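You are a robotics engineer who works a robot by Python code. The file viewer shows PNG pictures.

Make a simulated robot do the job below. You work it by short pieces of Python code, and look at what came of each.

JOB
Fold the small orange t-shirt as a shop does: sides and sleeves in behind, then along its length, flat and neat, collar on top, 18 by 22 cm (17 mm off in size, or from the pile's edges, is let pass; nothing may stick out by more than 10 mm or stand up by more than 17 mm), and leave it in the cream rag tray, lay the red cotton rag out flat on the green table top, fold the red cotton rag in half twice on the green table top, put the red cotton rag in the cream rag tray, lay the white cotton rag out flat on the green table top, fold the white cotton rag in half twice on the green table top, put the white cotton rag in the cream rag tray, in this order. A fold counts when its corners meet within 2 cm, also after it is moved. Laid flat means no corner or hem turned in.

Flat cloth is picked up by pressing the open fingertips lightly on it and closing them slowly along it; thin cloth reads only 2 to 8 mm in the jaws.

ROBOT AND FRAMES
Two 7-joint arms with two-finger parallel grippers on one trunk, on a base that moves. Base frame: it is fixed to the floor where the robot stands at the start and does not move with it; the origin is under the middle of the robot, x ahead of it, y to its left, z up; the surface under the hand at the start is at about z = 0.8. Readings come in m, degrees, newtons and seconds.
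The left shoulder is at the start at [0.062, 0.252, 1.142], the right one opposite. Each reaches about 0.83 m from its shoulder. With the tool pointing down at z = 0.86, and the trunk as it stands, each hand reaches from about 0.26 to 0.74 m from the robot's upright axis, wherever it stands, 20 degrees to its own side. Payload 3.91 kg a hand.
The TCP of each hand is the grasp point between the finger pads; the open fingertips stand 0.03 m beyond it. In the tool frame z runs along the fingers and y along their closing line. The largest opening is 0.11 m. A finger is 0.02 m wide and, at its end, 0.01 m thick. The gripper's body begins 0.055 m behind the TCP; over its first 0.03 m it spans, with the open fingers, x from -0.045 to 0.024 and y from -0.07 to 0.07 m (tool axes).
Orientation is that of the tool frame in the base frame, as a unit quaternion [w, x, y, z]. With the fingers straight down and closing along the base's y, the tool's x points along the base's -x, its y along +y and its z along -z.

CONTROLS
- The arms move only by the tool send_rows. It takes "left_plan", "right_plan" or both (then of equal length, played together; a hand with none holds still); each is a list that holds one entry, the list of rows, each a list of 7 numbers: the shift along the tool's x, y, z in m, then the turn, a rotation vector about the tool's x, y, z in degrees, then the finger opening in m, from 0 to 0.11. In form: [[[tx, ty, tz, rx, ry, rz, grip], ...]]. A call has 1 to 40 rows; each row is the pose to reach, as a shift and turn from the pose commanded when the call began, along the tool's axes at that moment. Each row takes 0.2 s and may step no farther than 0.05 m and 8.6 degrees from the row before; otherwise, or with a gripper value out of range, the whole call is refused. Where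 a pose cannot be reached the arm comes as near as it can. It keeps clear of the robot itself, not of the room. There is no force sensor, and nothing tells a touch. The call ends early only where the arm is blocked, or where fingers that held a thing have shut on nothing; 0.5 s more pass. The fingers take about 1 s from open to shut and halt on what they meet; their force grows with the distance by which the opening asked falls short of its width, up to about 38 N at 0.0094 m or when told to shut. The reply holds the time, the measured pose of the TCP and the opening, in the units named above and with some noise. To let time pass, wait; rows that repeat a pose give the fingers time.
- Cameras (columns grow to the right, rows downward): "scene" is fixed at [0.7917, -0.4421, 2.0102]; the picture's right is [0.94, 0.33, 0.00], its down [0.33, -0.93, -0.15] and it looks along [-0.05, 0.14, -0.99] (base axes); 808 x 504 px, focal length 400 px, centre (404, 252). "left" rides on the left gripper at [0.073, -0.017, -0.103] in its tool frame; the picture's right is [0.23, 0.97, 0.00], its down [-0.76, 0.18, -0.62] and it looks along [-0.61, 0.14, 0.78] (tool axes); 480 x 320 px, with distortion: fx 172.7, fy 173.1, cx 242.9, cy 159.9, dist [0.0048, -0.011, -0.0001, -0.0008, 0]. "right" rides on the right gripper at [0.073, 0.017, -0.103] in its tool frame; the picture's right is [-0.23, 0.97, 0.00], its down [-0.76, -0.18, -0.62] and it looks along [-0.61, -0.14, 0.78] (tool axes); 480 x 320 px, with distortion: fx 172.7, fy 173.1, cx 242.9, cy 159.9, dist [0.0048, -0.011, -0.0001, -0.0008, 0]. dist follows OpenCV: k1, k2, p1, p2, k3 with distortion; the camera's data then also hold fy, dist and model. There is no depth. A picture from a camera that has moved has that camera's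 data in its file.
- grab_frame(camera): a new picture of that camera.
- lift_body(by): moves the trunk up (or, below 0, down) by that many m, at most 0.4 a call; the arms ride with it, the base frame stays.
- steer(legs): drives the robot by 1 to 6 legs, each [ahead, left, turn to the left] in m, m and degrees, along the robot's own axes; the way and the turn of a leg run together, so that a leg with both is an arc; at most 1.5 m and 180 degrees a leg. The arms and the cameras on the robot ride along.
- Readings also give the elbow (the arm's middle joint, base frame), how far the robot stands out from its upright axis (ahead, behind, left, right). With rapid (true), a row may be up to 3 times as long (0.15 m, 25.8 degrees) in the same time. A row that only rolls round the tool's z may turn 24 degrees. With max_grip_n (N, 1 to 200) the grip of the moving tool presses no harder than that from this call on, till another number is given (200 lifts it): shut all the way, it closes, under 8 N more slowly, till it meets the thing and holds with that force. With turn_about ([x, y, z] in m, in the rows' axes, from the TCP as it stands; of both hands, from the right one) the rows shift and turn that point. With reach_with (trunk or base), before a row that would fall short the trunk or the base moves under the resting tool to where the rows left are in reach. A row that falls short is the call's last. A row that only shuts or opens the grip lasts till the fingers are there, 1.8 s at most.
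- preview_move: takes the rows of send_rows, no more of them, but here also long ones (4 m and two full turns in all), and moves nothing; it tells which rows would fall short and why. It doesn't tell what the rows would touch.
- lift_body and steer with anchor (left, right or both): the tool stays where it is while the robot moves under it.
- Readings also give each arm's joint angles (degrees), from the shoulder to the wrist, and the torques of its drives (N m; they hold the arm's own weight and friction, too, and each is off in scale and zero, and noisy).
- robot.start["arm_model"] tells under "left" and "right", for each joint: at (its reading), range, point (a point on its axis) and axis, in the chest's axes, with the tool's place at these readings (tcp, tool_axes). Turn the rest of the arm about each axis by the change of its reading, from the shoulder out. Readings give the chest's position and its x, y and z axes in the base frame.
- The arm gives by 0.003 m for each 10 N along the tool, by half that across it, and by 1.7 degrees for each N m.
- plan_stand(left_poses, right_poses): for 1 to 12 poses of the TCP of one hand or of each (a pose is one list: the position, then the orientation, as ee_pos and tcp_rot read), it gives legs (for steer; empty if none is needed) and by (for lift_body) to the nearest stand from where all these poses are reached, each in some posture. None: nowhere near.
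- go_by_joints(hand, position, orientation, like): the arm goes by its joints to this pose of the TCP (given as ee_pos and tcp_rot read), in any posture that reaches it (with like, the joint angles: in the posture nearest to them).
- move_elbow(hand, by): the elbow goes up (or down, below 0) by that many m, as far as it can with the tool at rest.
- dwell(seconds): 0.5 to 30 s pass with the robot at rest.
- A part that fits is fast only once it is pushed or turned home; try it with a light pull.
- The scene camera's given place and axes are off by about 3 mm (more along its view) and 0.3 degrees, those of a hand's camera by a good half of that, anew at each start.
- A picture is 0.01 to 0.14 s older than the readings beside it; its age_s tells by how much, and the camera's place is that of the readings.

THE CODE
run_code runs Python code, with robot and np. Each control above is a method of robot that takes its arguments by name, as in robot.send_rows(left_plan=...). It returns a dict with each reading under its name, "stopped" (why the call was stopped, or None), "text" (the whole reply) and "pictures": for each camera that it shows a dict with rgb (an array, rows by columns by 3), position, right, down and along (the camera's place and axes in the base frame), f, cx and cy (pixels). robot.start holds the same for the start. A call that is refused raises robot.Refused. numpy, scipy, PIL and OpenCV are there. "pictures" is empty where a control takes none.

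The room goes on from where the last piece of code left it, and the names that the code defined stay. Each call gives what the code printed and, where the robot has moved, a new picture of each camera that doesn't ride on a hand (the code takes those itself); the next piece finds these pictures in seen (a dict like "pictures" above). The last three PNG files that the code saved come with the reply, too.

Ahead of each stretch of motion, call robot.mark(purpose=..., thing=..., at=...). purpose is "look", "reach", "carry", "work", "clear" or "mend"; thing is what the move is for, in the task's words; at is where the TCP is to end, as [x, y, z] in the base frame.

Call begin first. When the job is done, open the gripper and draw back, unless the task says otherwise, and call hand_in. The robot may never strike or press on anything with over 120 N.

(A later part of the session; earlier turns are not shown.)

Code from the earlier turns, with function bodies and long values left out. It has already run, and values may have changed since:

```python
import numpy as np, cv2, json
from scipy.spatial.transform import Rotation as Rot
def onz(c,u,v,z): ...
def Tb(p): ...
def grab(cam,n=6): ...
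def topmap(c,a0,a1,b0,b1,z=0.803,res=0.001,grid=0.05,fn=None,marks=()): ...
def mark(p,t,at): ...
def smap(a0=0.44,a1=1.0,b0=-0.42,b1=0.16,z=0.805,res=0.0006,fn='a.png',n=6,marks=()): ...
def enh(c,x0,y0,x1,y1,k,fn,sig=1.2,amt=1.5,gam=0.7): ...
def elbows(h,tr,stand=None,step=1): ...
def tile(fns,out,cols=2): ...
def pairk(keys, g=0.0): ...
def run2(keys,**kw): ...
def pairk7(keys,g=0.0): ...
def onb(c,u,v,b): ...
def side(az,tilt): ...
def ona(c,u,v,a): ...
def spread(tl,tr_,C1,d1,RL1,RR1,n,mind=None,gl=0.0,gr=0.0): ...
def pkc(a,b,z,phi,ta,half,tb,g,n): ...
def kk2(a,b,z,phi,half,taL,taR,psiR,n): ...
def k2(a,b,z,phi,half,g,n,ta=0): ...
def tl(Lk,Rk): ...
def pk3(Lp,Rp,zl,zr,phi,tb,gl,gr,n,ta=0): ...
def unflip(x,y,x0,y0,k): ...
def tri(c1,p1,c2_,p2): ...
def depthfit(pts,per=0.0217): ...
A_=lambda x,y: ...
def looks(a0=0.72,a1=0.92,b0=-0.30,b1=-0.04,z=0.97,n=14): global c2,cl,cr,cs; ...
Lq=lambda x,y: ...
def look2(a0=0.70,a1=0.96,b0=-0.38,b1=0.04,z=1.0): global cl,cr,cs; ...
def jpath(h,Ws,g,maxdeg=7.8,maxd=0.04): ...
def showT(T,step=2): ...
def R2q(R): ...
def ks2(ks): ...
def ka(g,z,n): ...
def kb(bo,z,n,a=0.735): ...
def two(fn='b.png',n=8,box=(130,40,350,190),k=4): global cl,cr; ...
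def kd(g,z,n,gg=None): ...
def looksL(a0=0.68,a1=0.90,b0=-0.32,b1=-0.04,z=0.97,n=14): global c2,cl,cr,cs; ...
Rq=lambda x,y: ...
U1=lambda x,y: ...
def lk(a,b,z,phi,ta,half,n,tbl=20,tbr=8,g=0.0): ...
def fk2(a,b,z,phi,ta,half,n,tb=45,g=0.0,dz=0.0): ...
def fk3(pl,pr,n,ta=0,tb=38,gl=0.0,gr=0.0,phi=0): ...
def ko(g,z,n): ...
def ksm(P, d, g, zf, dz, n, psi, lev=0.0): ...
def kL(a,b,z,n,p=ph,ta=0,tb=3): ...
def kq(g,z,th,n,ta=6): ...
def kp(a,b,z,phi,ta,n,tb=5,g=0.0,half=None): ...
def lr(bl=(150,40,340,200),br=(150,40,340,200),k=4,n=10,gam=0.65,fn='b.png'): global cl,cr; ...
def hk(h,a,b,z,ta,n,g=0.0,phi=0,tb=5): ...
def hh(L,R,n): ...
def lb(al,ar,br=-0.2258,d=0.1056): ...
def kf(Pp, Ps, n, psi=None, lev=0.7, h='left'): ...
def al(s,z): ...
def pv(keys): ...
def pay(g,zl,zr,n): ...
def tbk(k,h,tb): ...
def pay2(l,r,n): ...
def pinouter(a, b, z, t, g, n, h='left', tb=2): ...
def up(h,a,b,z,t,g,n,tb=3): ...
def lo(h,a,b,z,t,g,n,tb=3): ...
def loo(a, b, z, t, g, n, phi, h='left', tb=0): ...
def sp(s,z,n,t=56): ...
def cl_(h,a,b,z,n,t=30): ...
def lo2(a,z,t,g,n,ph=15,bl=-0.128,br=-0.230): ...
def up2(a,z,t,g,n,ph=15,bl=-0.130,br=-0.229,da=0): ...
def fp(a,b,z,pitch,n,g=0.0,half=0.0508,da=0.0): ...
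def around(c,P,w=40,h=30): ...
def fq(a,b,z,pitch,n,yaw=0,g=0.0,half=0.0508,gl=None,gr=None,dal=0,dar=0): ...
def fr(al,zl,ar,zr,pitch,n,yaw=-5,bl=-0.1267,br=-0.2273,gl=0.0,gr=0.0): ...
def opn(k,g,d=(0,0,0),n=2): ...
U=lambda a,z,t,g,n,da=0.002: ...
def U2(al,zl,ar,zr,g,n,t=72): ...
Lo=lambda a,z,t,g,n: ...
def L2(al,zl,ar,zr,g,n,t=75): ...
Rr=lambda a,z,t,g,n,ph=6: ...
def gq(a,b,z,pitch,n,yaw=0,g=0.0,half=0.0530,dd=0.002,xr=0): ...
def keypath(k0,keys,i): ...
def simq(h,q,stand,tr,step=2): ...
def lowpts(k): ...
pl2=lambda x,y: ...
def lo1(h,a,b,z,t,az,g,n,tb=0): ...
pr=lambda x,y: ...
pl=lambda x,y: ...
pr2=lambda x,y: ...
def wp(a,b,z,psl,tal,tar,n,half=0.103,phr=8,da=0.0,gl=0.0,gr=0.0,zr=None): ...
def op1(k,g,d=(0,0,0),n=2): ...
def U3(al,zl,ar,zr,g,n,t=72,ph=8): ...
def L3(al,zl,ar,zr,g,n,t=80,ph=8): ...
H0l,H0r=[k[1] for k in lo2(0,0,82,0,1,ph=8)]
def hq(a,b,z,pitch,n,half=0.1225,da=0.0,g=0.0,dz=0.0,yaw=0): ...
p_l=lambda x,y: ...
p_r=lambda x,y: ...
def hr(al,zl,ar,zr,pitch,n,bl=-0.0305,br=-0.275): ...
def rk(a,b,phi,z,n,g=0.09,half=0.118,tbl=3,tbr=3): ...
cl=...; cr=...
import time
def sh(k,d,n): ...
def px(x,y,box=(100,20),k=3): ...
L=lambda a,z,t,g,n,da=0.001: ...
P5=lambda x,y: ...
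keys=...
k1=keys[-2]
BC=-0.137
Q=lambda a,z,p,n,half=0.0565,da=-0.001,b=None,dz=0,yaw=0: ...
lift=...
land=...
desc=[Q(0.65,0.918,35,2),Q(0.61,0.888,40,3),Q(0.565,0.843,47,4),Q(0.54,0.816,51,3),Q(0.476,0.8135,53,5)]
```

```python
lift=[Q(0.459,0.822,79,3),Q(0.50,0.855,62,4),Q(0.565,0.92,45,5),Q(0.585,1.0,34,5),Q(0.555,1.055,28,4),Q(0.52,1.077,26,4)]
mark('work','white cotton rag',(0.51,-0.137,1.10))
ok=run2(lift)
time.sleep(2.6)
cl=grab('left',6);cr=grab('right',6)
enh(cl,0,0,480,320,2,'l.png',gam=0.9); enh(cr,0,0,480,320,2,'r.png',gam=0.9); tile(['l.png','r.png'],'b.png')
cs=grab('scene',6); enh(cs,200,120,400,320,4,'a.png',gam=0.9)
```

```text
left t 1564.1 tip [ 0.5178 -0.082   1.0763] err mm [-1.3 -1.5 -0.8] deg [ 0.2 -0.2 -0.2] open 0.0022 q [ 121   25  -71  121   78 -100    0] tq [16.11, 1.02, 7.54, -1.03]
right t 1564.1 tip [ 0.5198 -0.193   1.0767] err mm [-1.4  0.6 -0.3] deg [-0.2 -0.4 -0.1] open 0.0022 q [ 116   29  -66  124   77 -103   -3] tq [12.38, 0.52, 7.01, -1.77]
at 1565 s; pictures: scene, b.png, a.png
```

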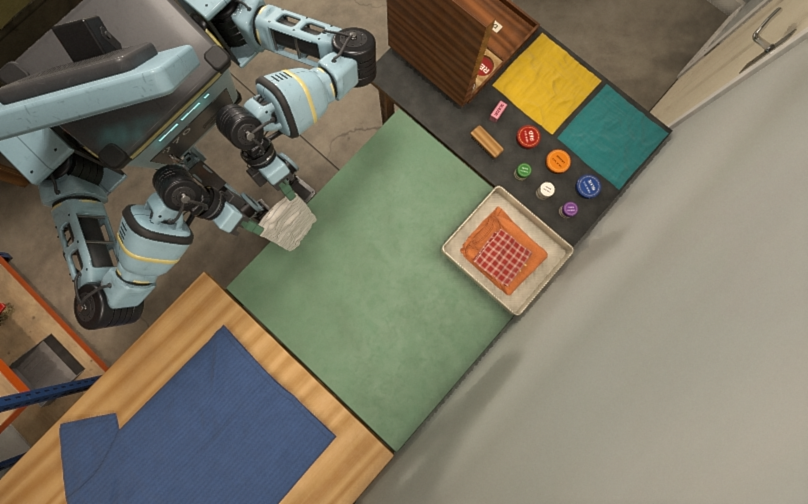

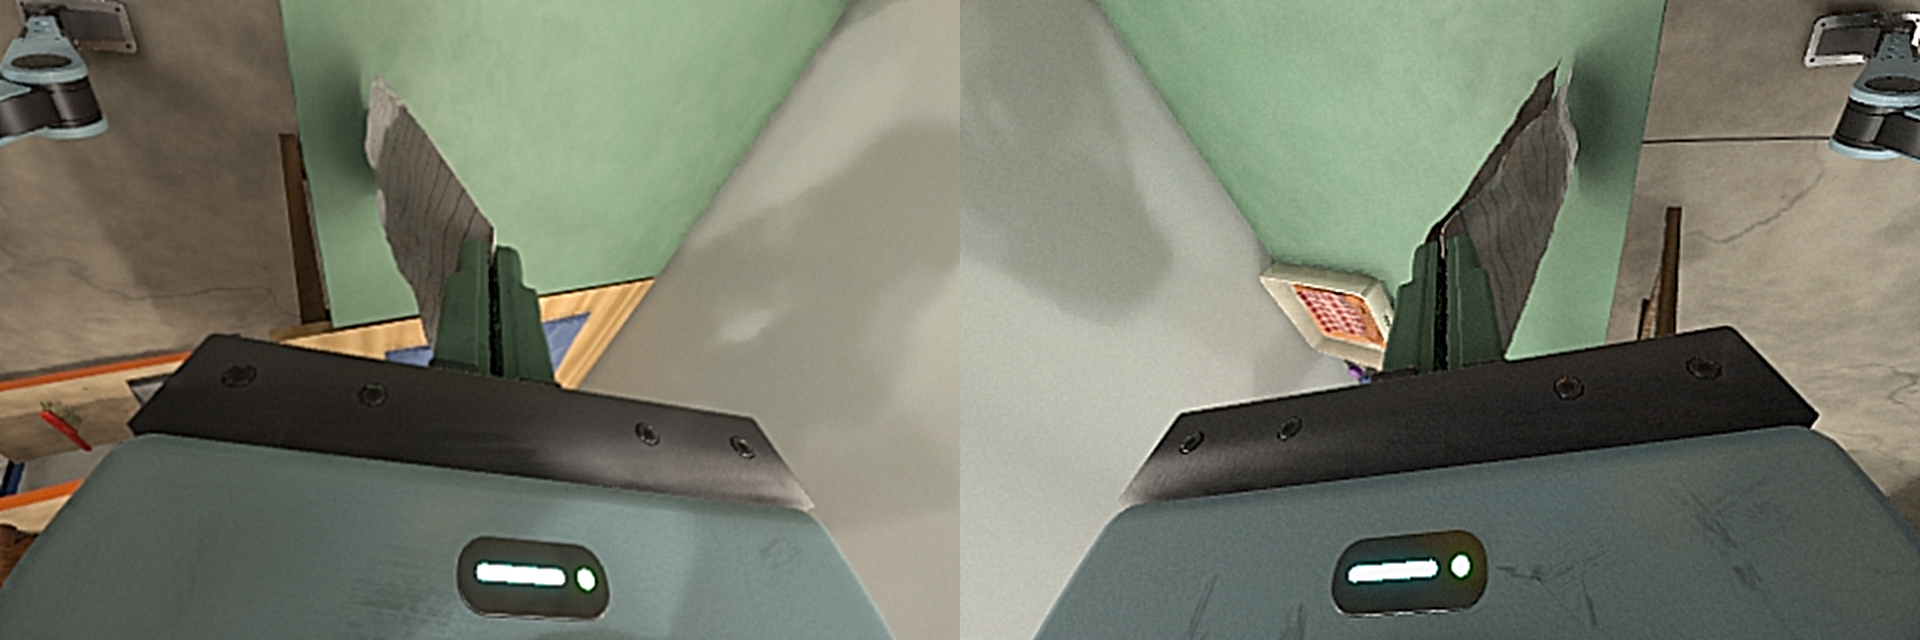

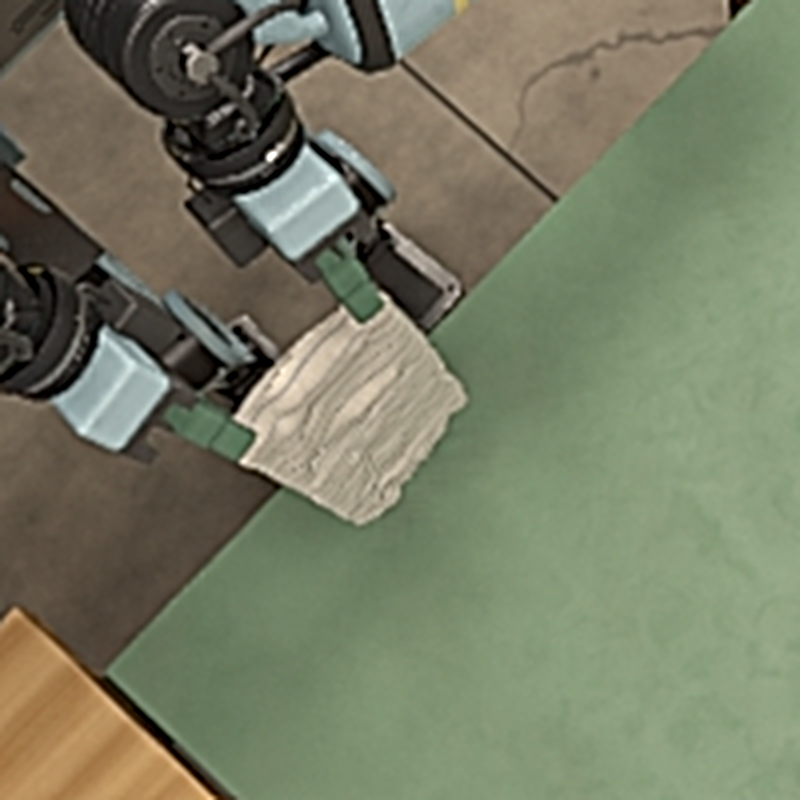

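```python
cl=grab('left',8);cr=grab('right',8)
enh(cl,160,20,260,130,7,'l.png',gam=0.8); enh(cr,225,15,325,125,7,'r.png',gam=0.8); tile(['l.png','r.png'],'b.png')
print(onb(cl,188.5,39,-0.072),onb(cr,299,31,-0.203))
```

```text
[ 0.5159 -0.072   0.8641] [ 0.5301 -0.203   0.8177]
at 1565 s; pictures: b.png
```

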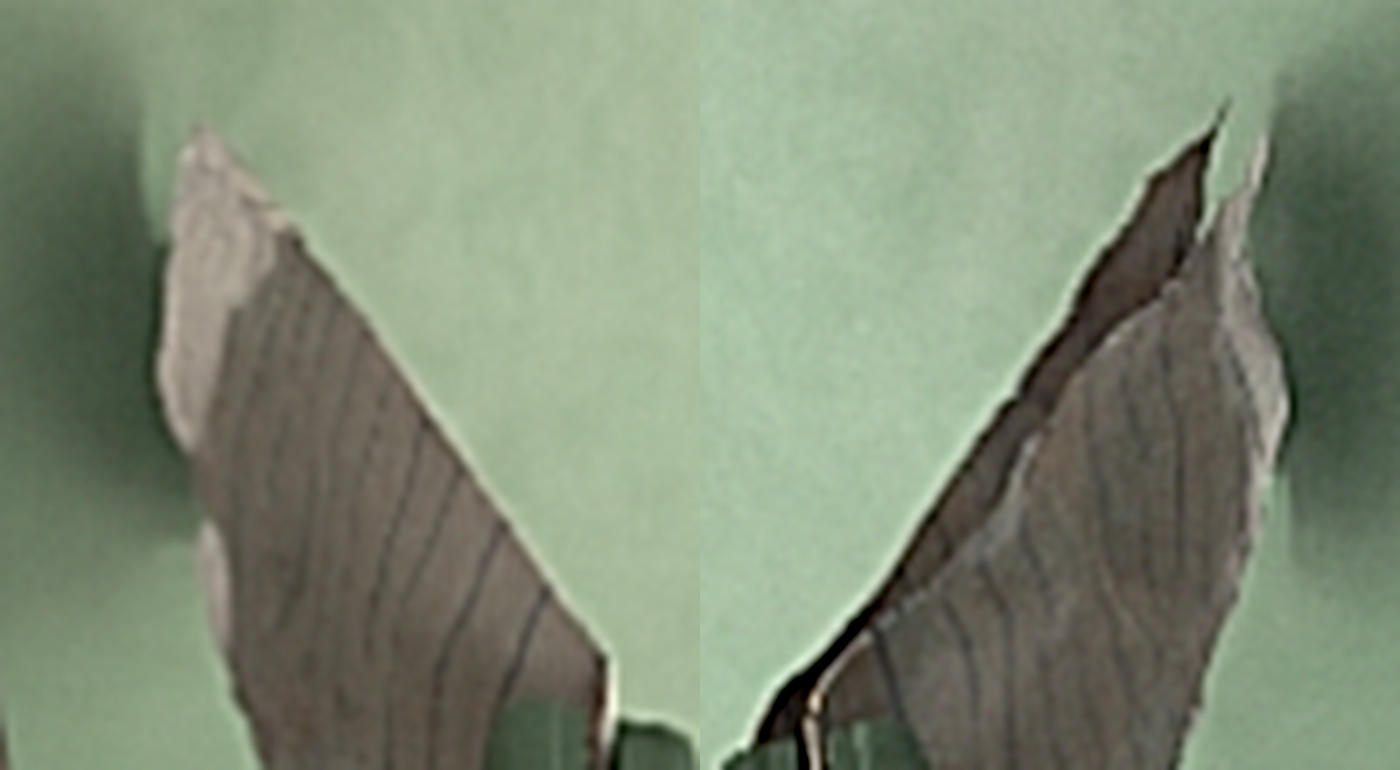

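```python
land=[Q(0.508,1.068,26,2),Q(0.525,1.057,26,2),Q(0.567,1.045,27,2),Q(0.607,1.028,28,3),Q(0.642,0.999,29,3),Q(0.662,0.964,31,3),Q(0.666,0.936,33,3)]
mark('work','white cotton rag',(0.65,-0.137,0.96))
ok=run2(land)
cl=grab('left',6);cr=grab('right',6)
enh(cl,0,0,480,320,2,'l.png',gam=0.9); enh(cr,0,0,480,320,2,'r.png',gam=0.9); tile(['l.png','r.png'],'b.png')
pairmap=[topmap(c,0.46,0.72,-0.26,-0.01,z=0.803,res=0.0004,fn=f) for c,f in ((cl,'l.png'),(cr,'r.png'))]; tile(['l.png','r.png'],'a.png')
```

```text
left t 1569.2 tip [ 0.6646 -0.082   0.9357] err mm [-0.4 -1.7 -0.3] deg [ 0.4 -0.2 -0.1] open 0.0022 q [107  24 -83 100  53 -79 -16] tq [19.02, 0.4, 8.35, 1.18]
right t 1569.2 tip [ 0.6666 -0.1935  0.9364] err mm [-0.5  0.1  0.4] deg [-0.1 -0.1 -0.2] open 0.0022 q [104  28 -80 103  52 -79 -19] tq [14.97, -0.23, 7.81, 0.21]
at 1569 s; pictures: scene, b.png, a.png
```

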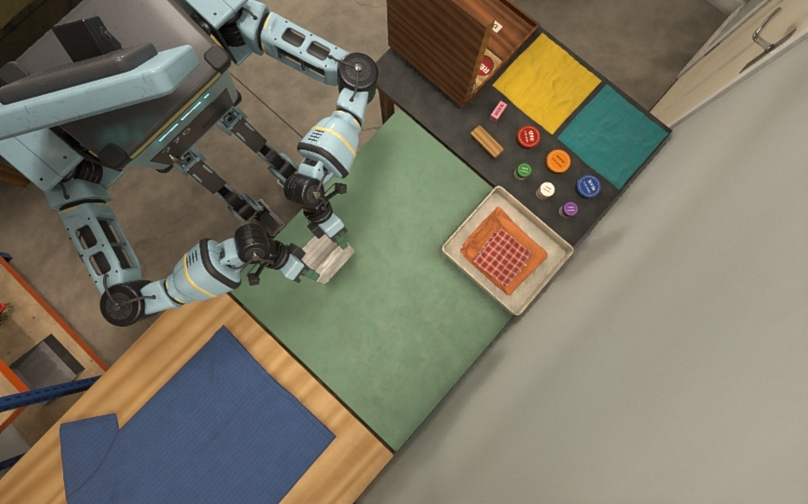

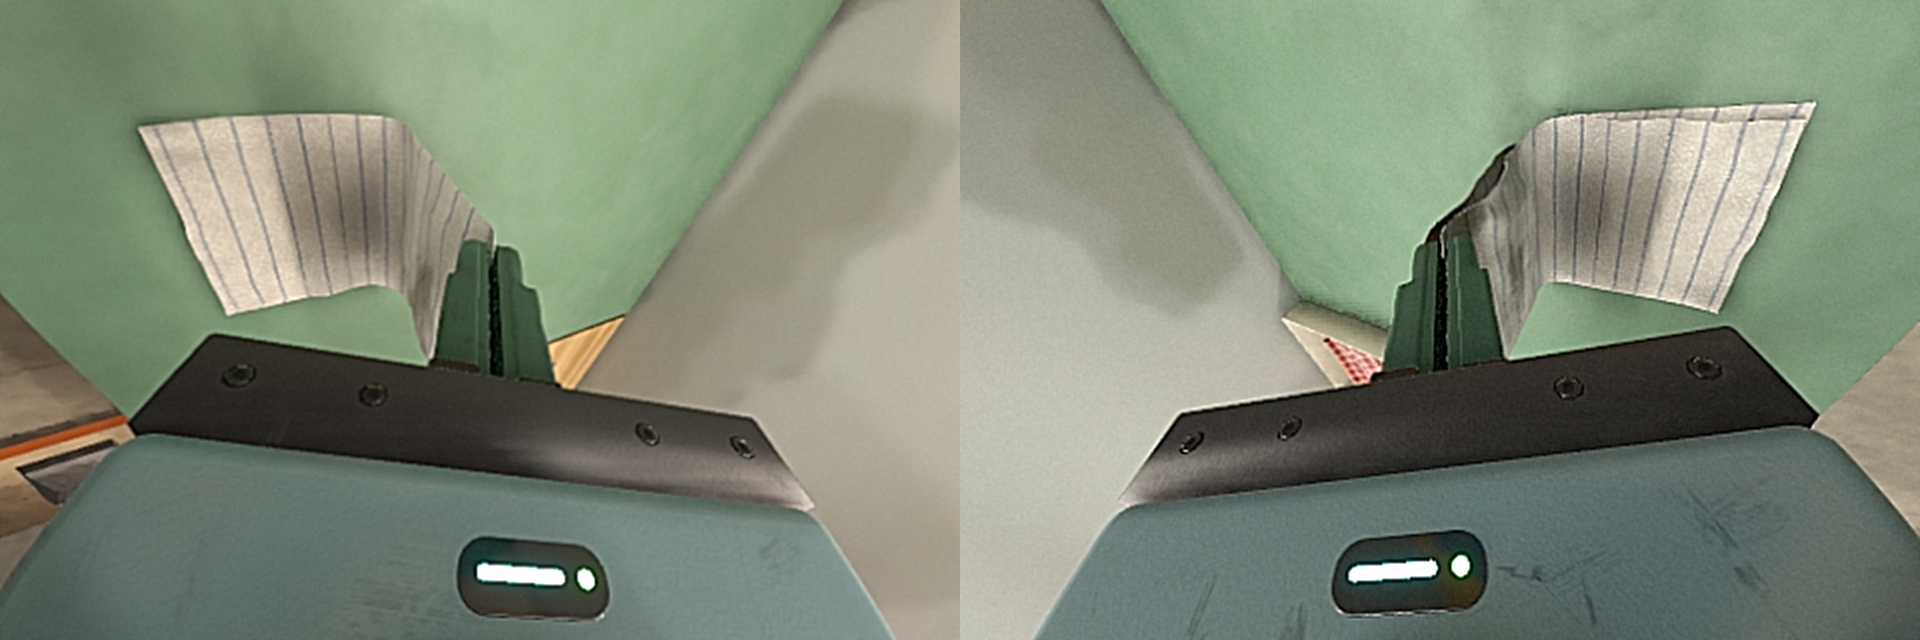

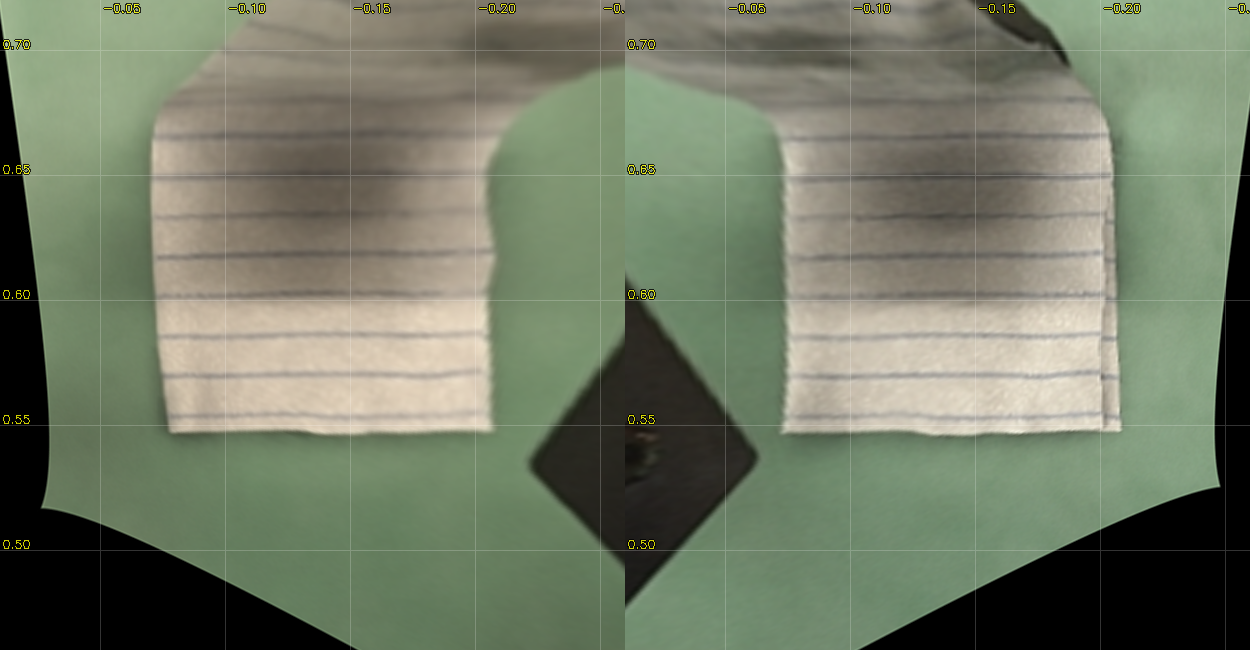

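```python
BC=-0.140
desc=[Q(0.676,0.922,35,2),Q(0.6565,0.912,37,2),Q(0.6295,0.888,41,3),Q(0.6055,0.863,44,3),Q(0.5875,0.843,47,3)]
mark('work','white cotton rag',(0.565,-0.14,0.865))
ok=run2(desc)
cl=grab('left',6);cr=grab('right',6)
enh(cl,60,0,400,220,3,'l.png',gam=0.8); enh(cr,80,0,420,220,3,'r.png',gam=0.8); tile(['l.png','r.png'],'b.png')
c=smap(0.50,0.73,-0.26,-0.01,z=0.806,res=0.0004)
```

```text
left t 1572.5 tip [ 0.5862 -0.0847  0.8428] err mm [-0.5 -1.2 -0.4] deg [ 0.1 -0.4 -0.1] open 0.0022 q [ 94  27 -96 118  18 -81   4] tq [16.22, 1.15, 7.46, 3.13]
right t 1572.5 tip [ 0.5881 -0.1969  0.8433] err mm [-0.5 -0.2  0.2] deg [-0.2 -0.3 -0.3] open 0.0022 q [ 89  33 -91 121  16 -80  -1] tq [12.1, -0.05, 7.07, 1.92]
at 1572 s; pictures: scene, a.png
```

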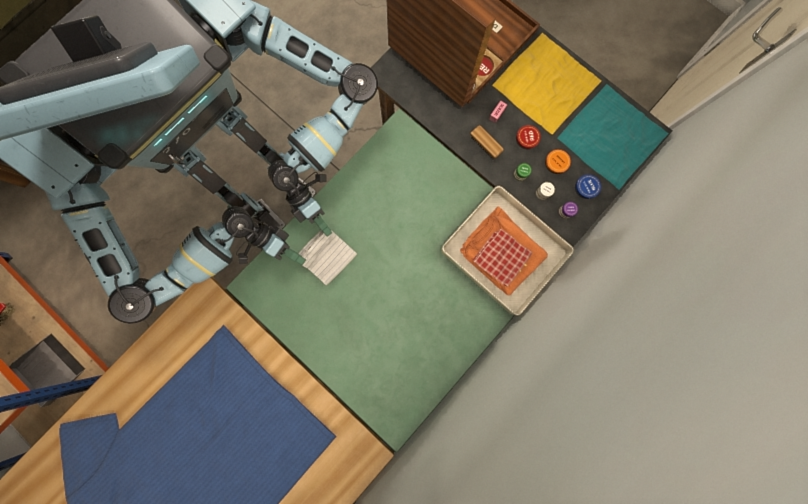

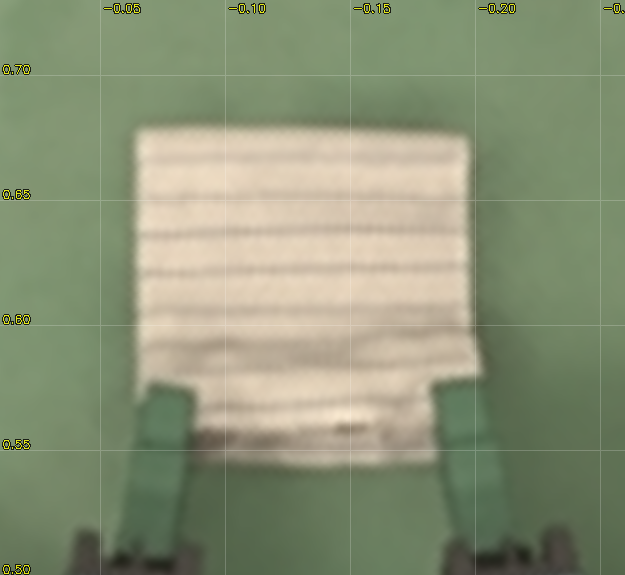

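```python
mark('work','white cotton rag',(0.54,-0.14,0.836))
ok=run2([Q(0.574,0.829,49,2,half=0.056,da=0.0),Q(0.5625,0.8165,51,3,half=0.056,da=0.0)])
lr((150,50,350,180),(150,50,350,180),k=4,gam=0.8)
c=smap(0.50,0.73,-0.26,-0.01,z=0.806,res=0.0004)
```

```text
left t 1573.9 tip [ 0.5621 -0.0841  0.8153] err mm [-0.6 -0.1 -1.3] deg [ 0.2 -0.3 -0.1] open 0.0022 q [  90   26 -100  119    7  -84    8] tq [15.42, 0.09, 6.82, 4.01]
right t 1573.9 tip [ 0.5629 -0.1961  0.8164] err mm [ 0.3  0.2 -0.2] deg [-0.2 -0.3 -0.4] open 0.0022 q [ 84  33 -95 123   4 -82   3] tq [11.14, 0.23, 6.74, 2.63]
cams [0.4576 0.006  0.881 ] [ 0.4585 -0.2855  0.8806]
at 1574 s; pictures: scene, b.png, a.png
```

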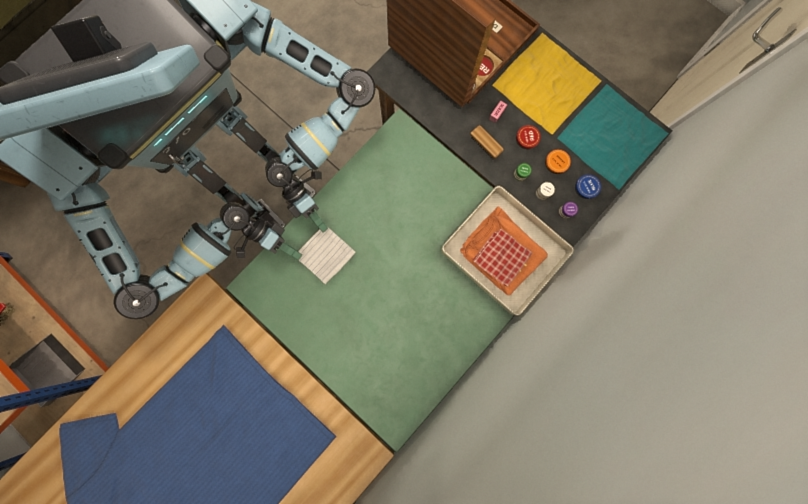

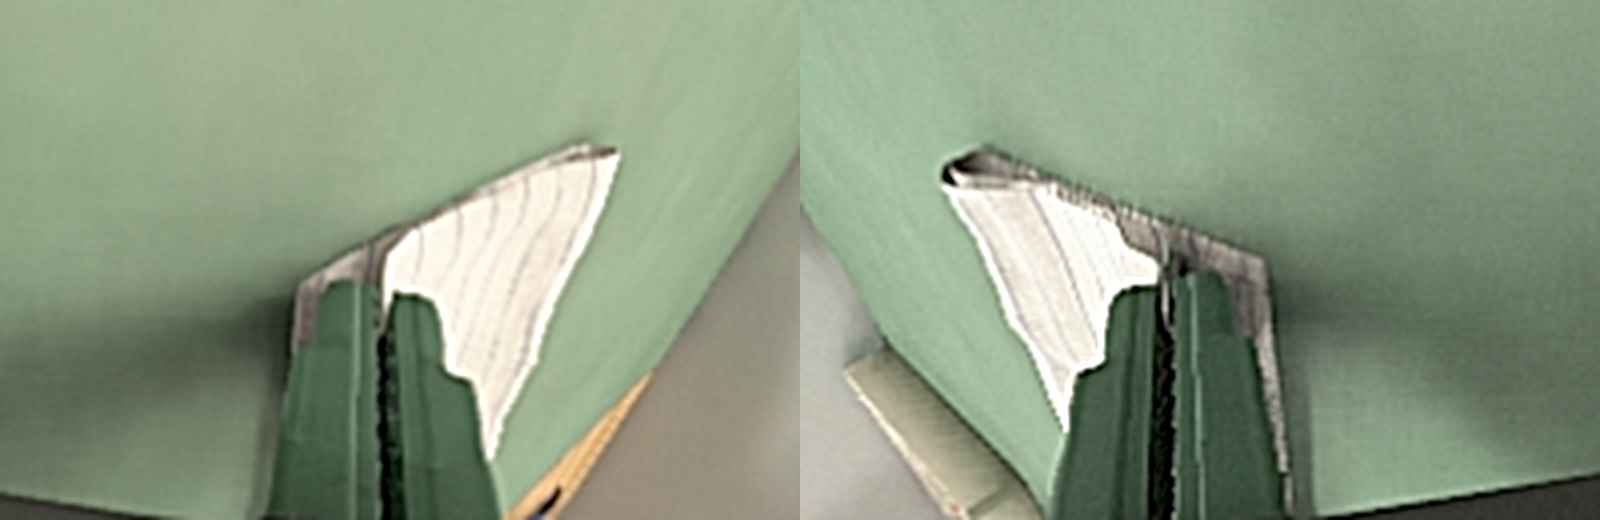

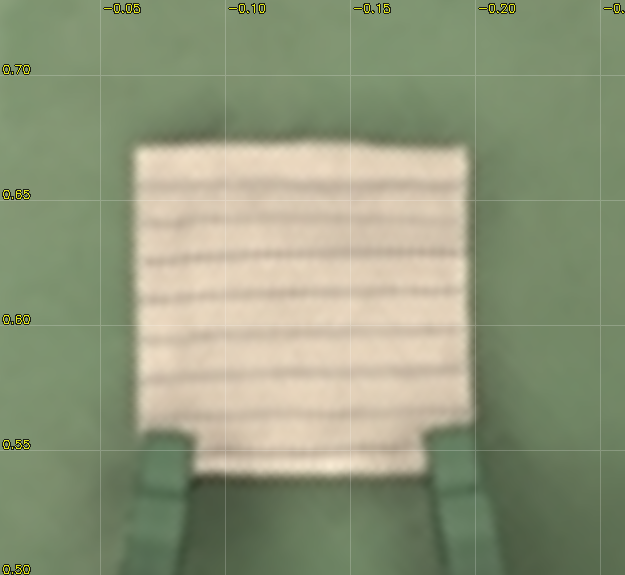

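```python
P4=lambda x,y:(x/4+150,y/4+50)
print('low L',Tb(onz(cl,*P4(298,283),0.803)).round(4),'low R',Tb(onz(cr,*P4(1265-800,260),0.802)).round(4))
print('fold L',Tb(onz(cl,*P4(618,152),0.808)).round(4),'fold R',Tb(onz(cr,*P4(942-800,178),0.81)).round(4))
print('held L',onb(cl,*P4(383,335),-0.073),'held R',onb(cr,*P4(1167-800,330),-0.207))
enh(cl,210,95,270,145,12,'l.png',gam=0.7); enh(cr,220,90,280,140,12,'r.png',gam=0.7); tile(['l.png','r.png'],'b.png')
```

```text
low L [ 0.5493 -0.0763  0.803 ] low R [ 0.5466 -0.2106  0.802 ]
fold L [ 0.6933 -0.0764  0.808 ] fold R [ 0.691  -0.1974  0.81  ]
held L [ 0.5477 -0.073   0.8268] held R [ 0.5505 -0.207   0.8252]
at 1574 s; pictures: b.png
```

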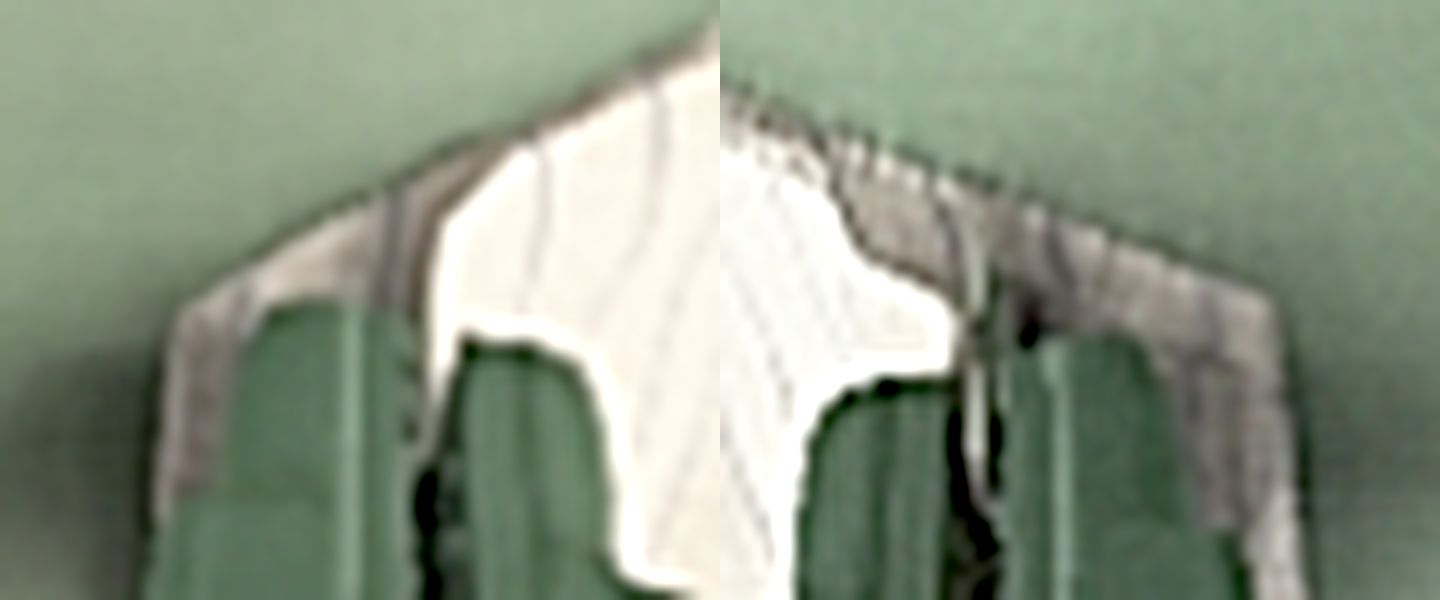

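```python
mark('work','white cotton rag',(0.467,-0.14,0.832))
Q2=lambda a,z,p,n:Q(a,z,p,n,half=0.056,da=0.0,dz=0.0003)
ok=run2([Q2(0.5645,0.8132,51,2),Q2(0.5645,0.8130,51.3,1),Q2(0.53,0.8130,52,5)])
lr((150,50,350,180),(150,50,350,180),k=4,gam=0.8)
c=smap(0.45,0.73,-0.26,-0.01,z=0.806,res=0.0004)
```

```text
left t 1576.0 tip [ 0.53   -0.0843  0.8139] err mm [-0.  -0.3  0.5] deg [ 0.2 -0.3 -0.1] open 0.0022 q [  87   26 -102  124    3  -89   10] tq [12.58, 1.18, 5.28, 4.2]
right t 1576.0 tip [ 0.5305 -0.1965  0.8123] err mm [ 0.5 -0.3 -0.3] deg [-0.3  0.1 -0.3] open 0.0022 q [ 82  33 -98 127   0 -86   5] tq [10.24, 0.11, 6.12, 2.52]
cams [0.4245 0.006  0.8778] [ 0.4253 -0.286   0.8755]
at 1576 s; pictures: scene, b.png, a.png
```

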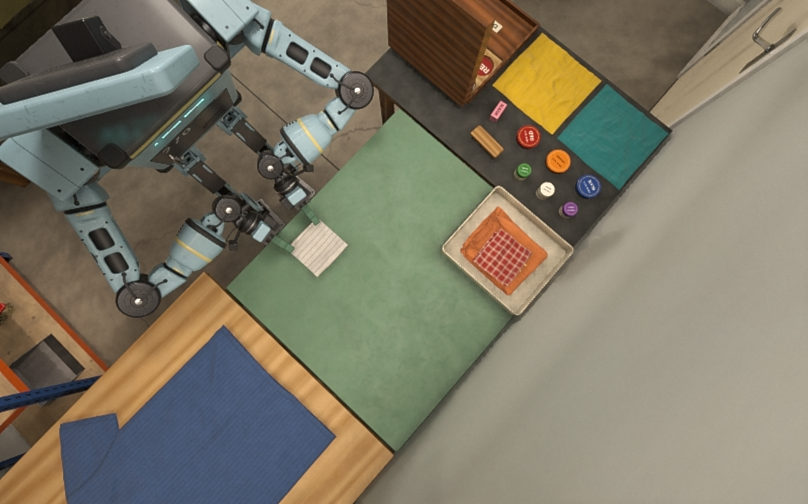

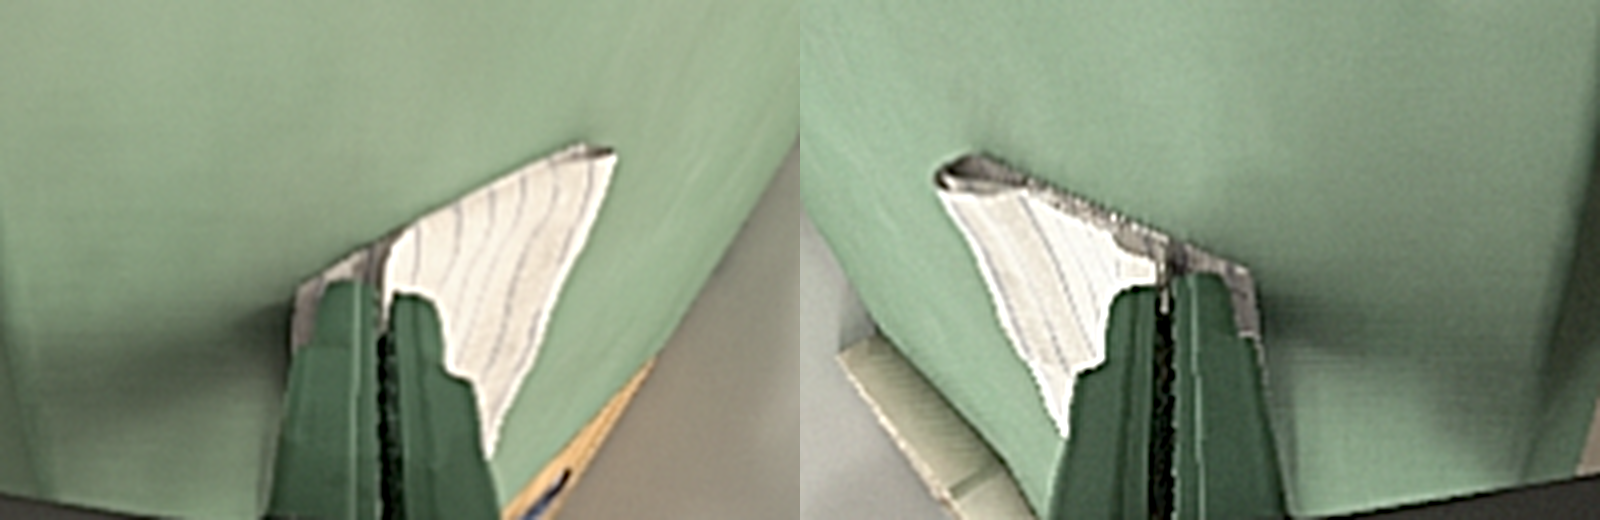

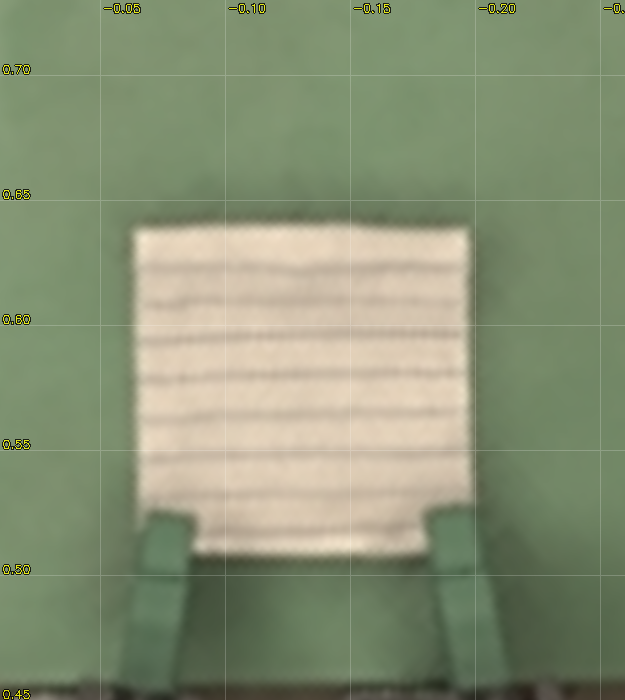

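```python
k1=Q2(0.490,0.8130,53,5)
ok=run2([k1])
lr((150,50,350,180),(150,50,350,180),k=4,gam=0.8)
print('low L',Tb(onz(cl,*P4(298,283),0.803)).round(4),'low R',Tb(onz(cr,*P4(1250-800,268),0.802)).round(4))
c=smap(0.42,0.66,-0.26,-0.01,z=0.806,res=0.0004)
```

```text
left t 1577.5 tip [ 0.4905 -0.0844  0.8138] err mm [ 0.4 -0.4  0.3] deg [-0.1 -0.5 -0.1] open 0.0022 q [  85   25 -105  129   -2  -96   12] tq [10.65, 1.03, 3.6, 4.38]
right t 1577.5 tip [ 0.4902 -0.1963  0.8127] err mm [ 0.1 -0.  -0.1] deg [-0.4 -0.3 -0.3] open 0.0022 q [  79   33 -100  132   -7  -93    6] tq [8.44, 1.18, 5.12, 3.46]
cams [0.3837 0.0059 0.8753] [ 0.3835 -0.2856  0.8732]
low L [ 0.4759 -0.0744  0.803 ] low R [ 0.4736 -0.2116  0.802 ]
at 1577 s; pictures: scene, b.png, a.png
```

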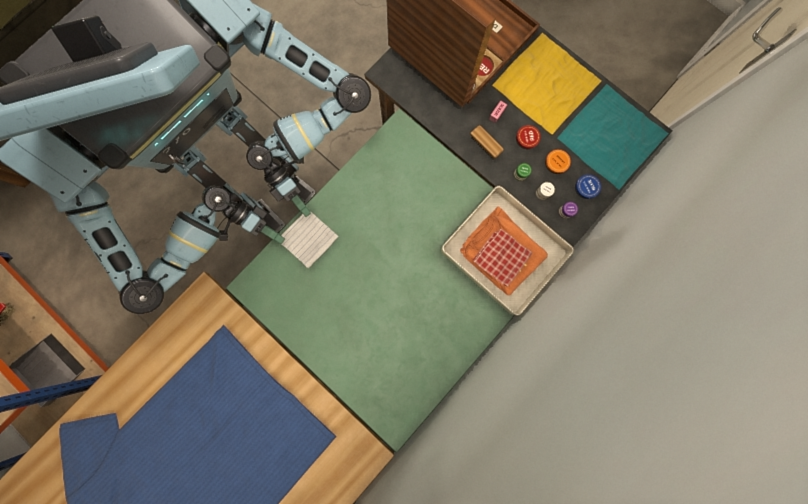

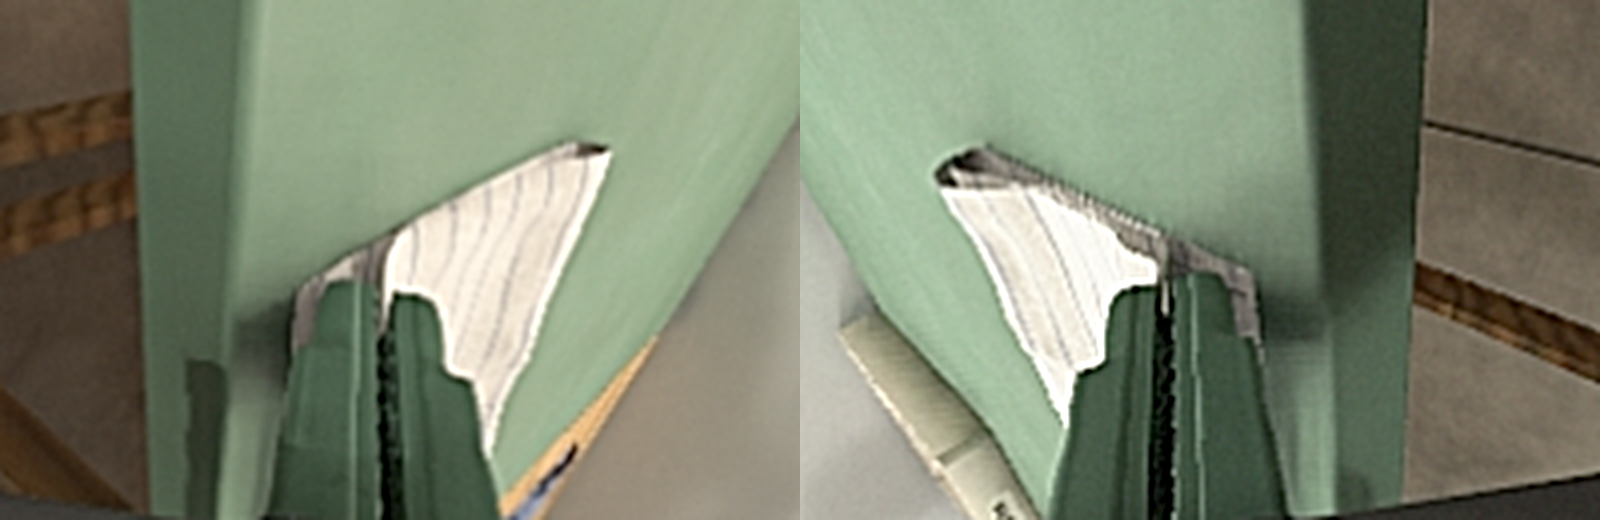

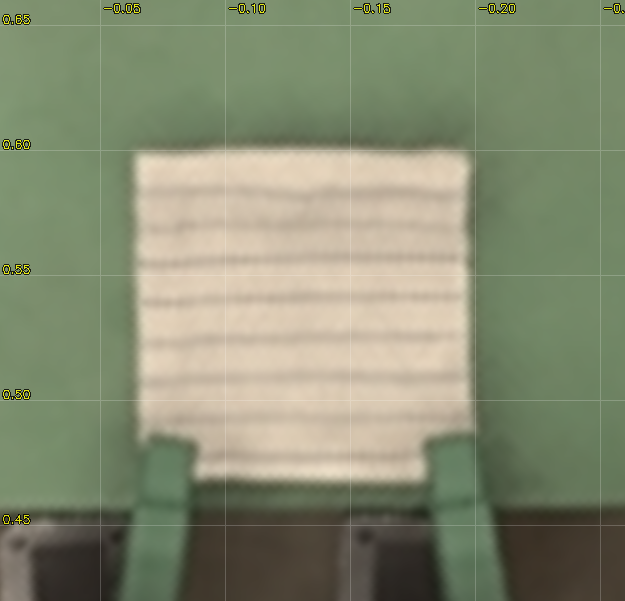

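```python
mark('clear','white cotton rag',(0.43,-0.14,0.86))
k1=Q2(0.491,0.8165,53,1)
keys=[k1,opn(k1,0.012),opn(k1,0.03),opn(k1,0.03,(-0.012,0,0),3),opn(k1,0.03,(-0.030,0,0.001),3),opn(k1,0.03,(-0.042,0,0.018),2)]
ok=run2(keys)
time.sleep(1.5)
lr((130,30,350,180),(130,30,350,180),k=4,gam=0.8)
c=smap(0.42,0.66,-0.26,-0.01,z=0.806,res=0.0004)
```

```text
left t 1580.5 tip [ 0.4582 -0.0843  0.8452] err mm [-0.1 -0.  -1.6] deg [ 0.1 -0.2 -0.1] open 0.0305 q [  85   23 -104  136   -1 -105   11] tq [12.36, -0.4, 5.56, 5.24]
right t 1580.5 tip [ 0.4579 -0.1959  0.8457] err mm [-0.2 -0.1 -0.6] deg [-0.3 -0.3 -0.1] open 0.0305 q [  79   31 -100  140   -7 -102    5] tq [8.49, 0.82, 4.85, 2.9]
cams [0.3516 0.0057 0.9074] [ 0.3514 -0.2858  0.9066]
at 1580 s; pictures: scene, b.png, a.png
```

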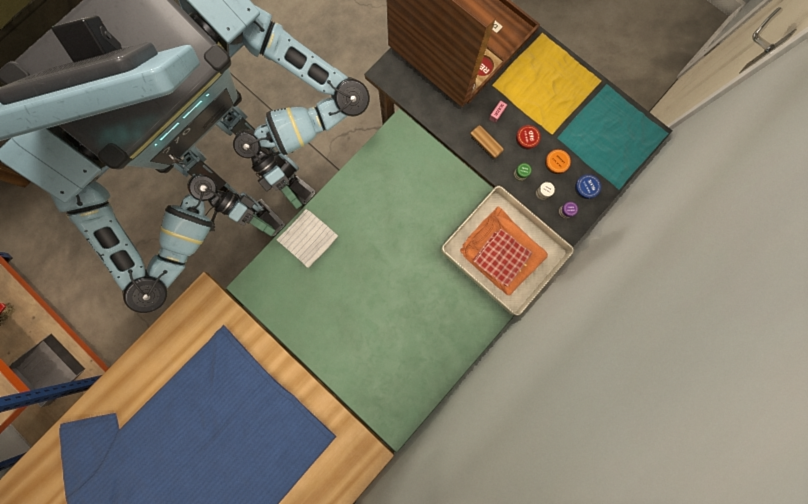

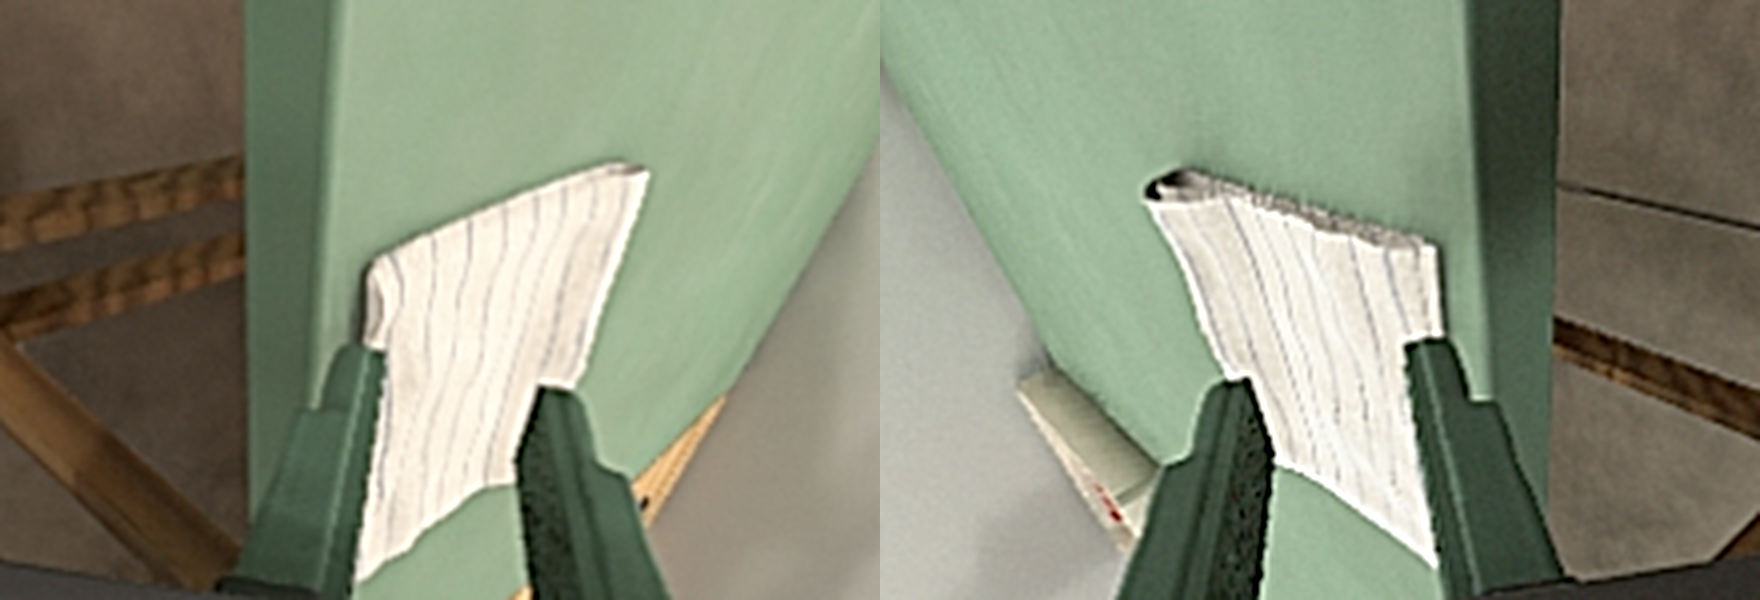

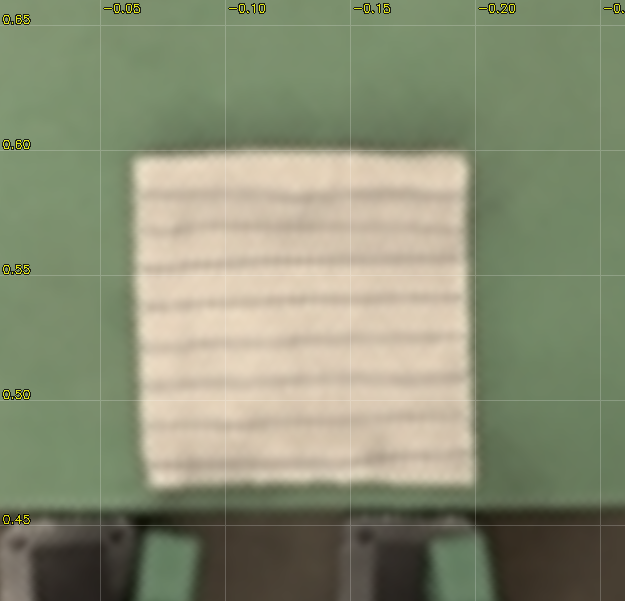

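```python
cl=grab('left',16);cr=grab('right',16)
enh(cl,205,75,265,135,12,'l.png',gam=1.1); enh(cr,225,70,285,130,12,'r.png',gam=1.1); tile(['l.png','r.png'],'b.png')
for c_,f in ((cl,'l.png'),(cr,'r.png')): topmap(c_,0.44,0.63,-0.24,-0.04,z=0.806,res=0.0003,fn=f)
tile(['l.png','r.png'],'a.png')
```

```text
at 1580 s; pictures: b.png, a.png
```

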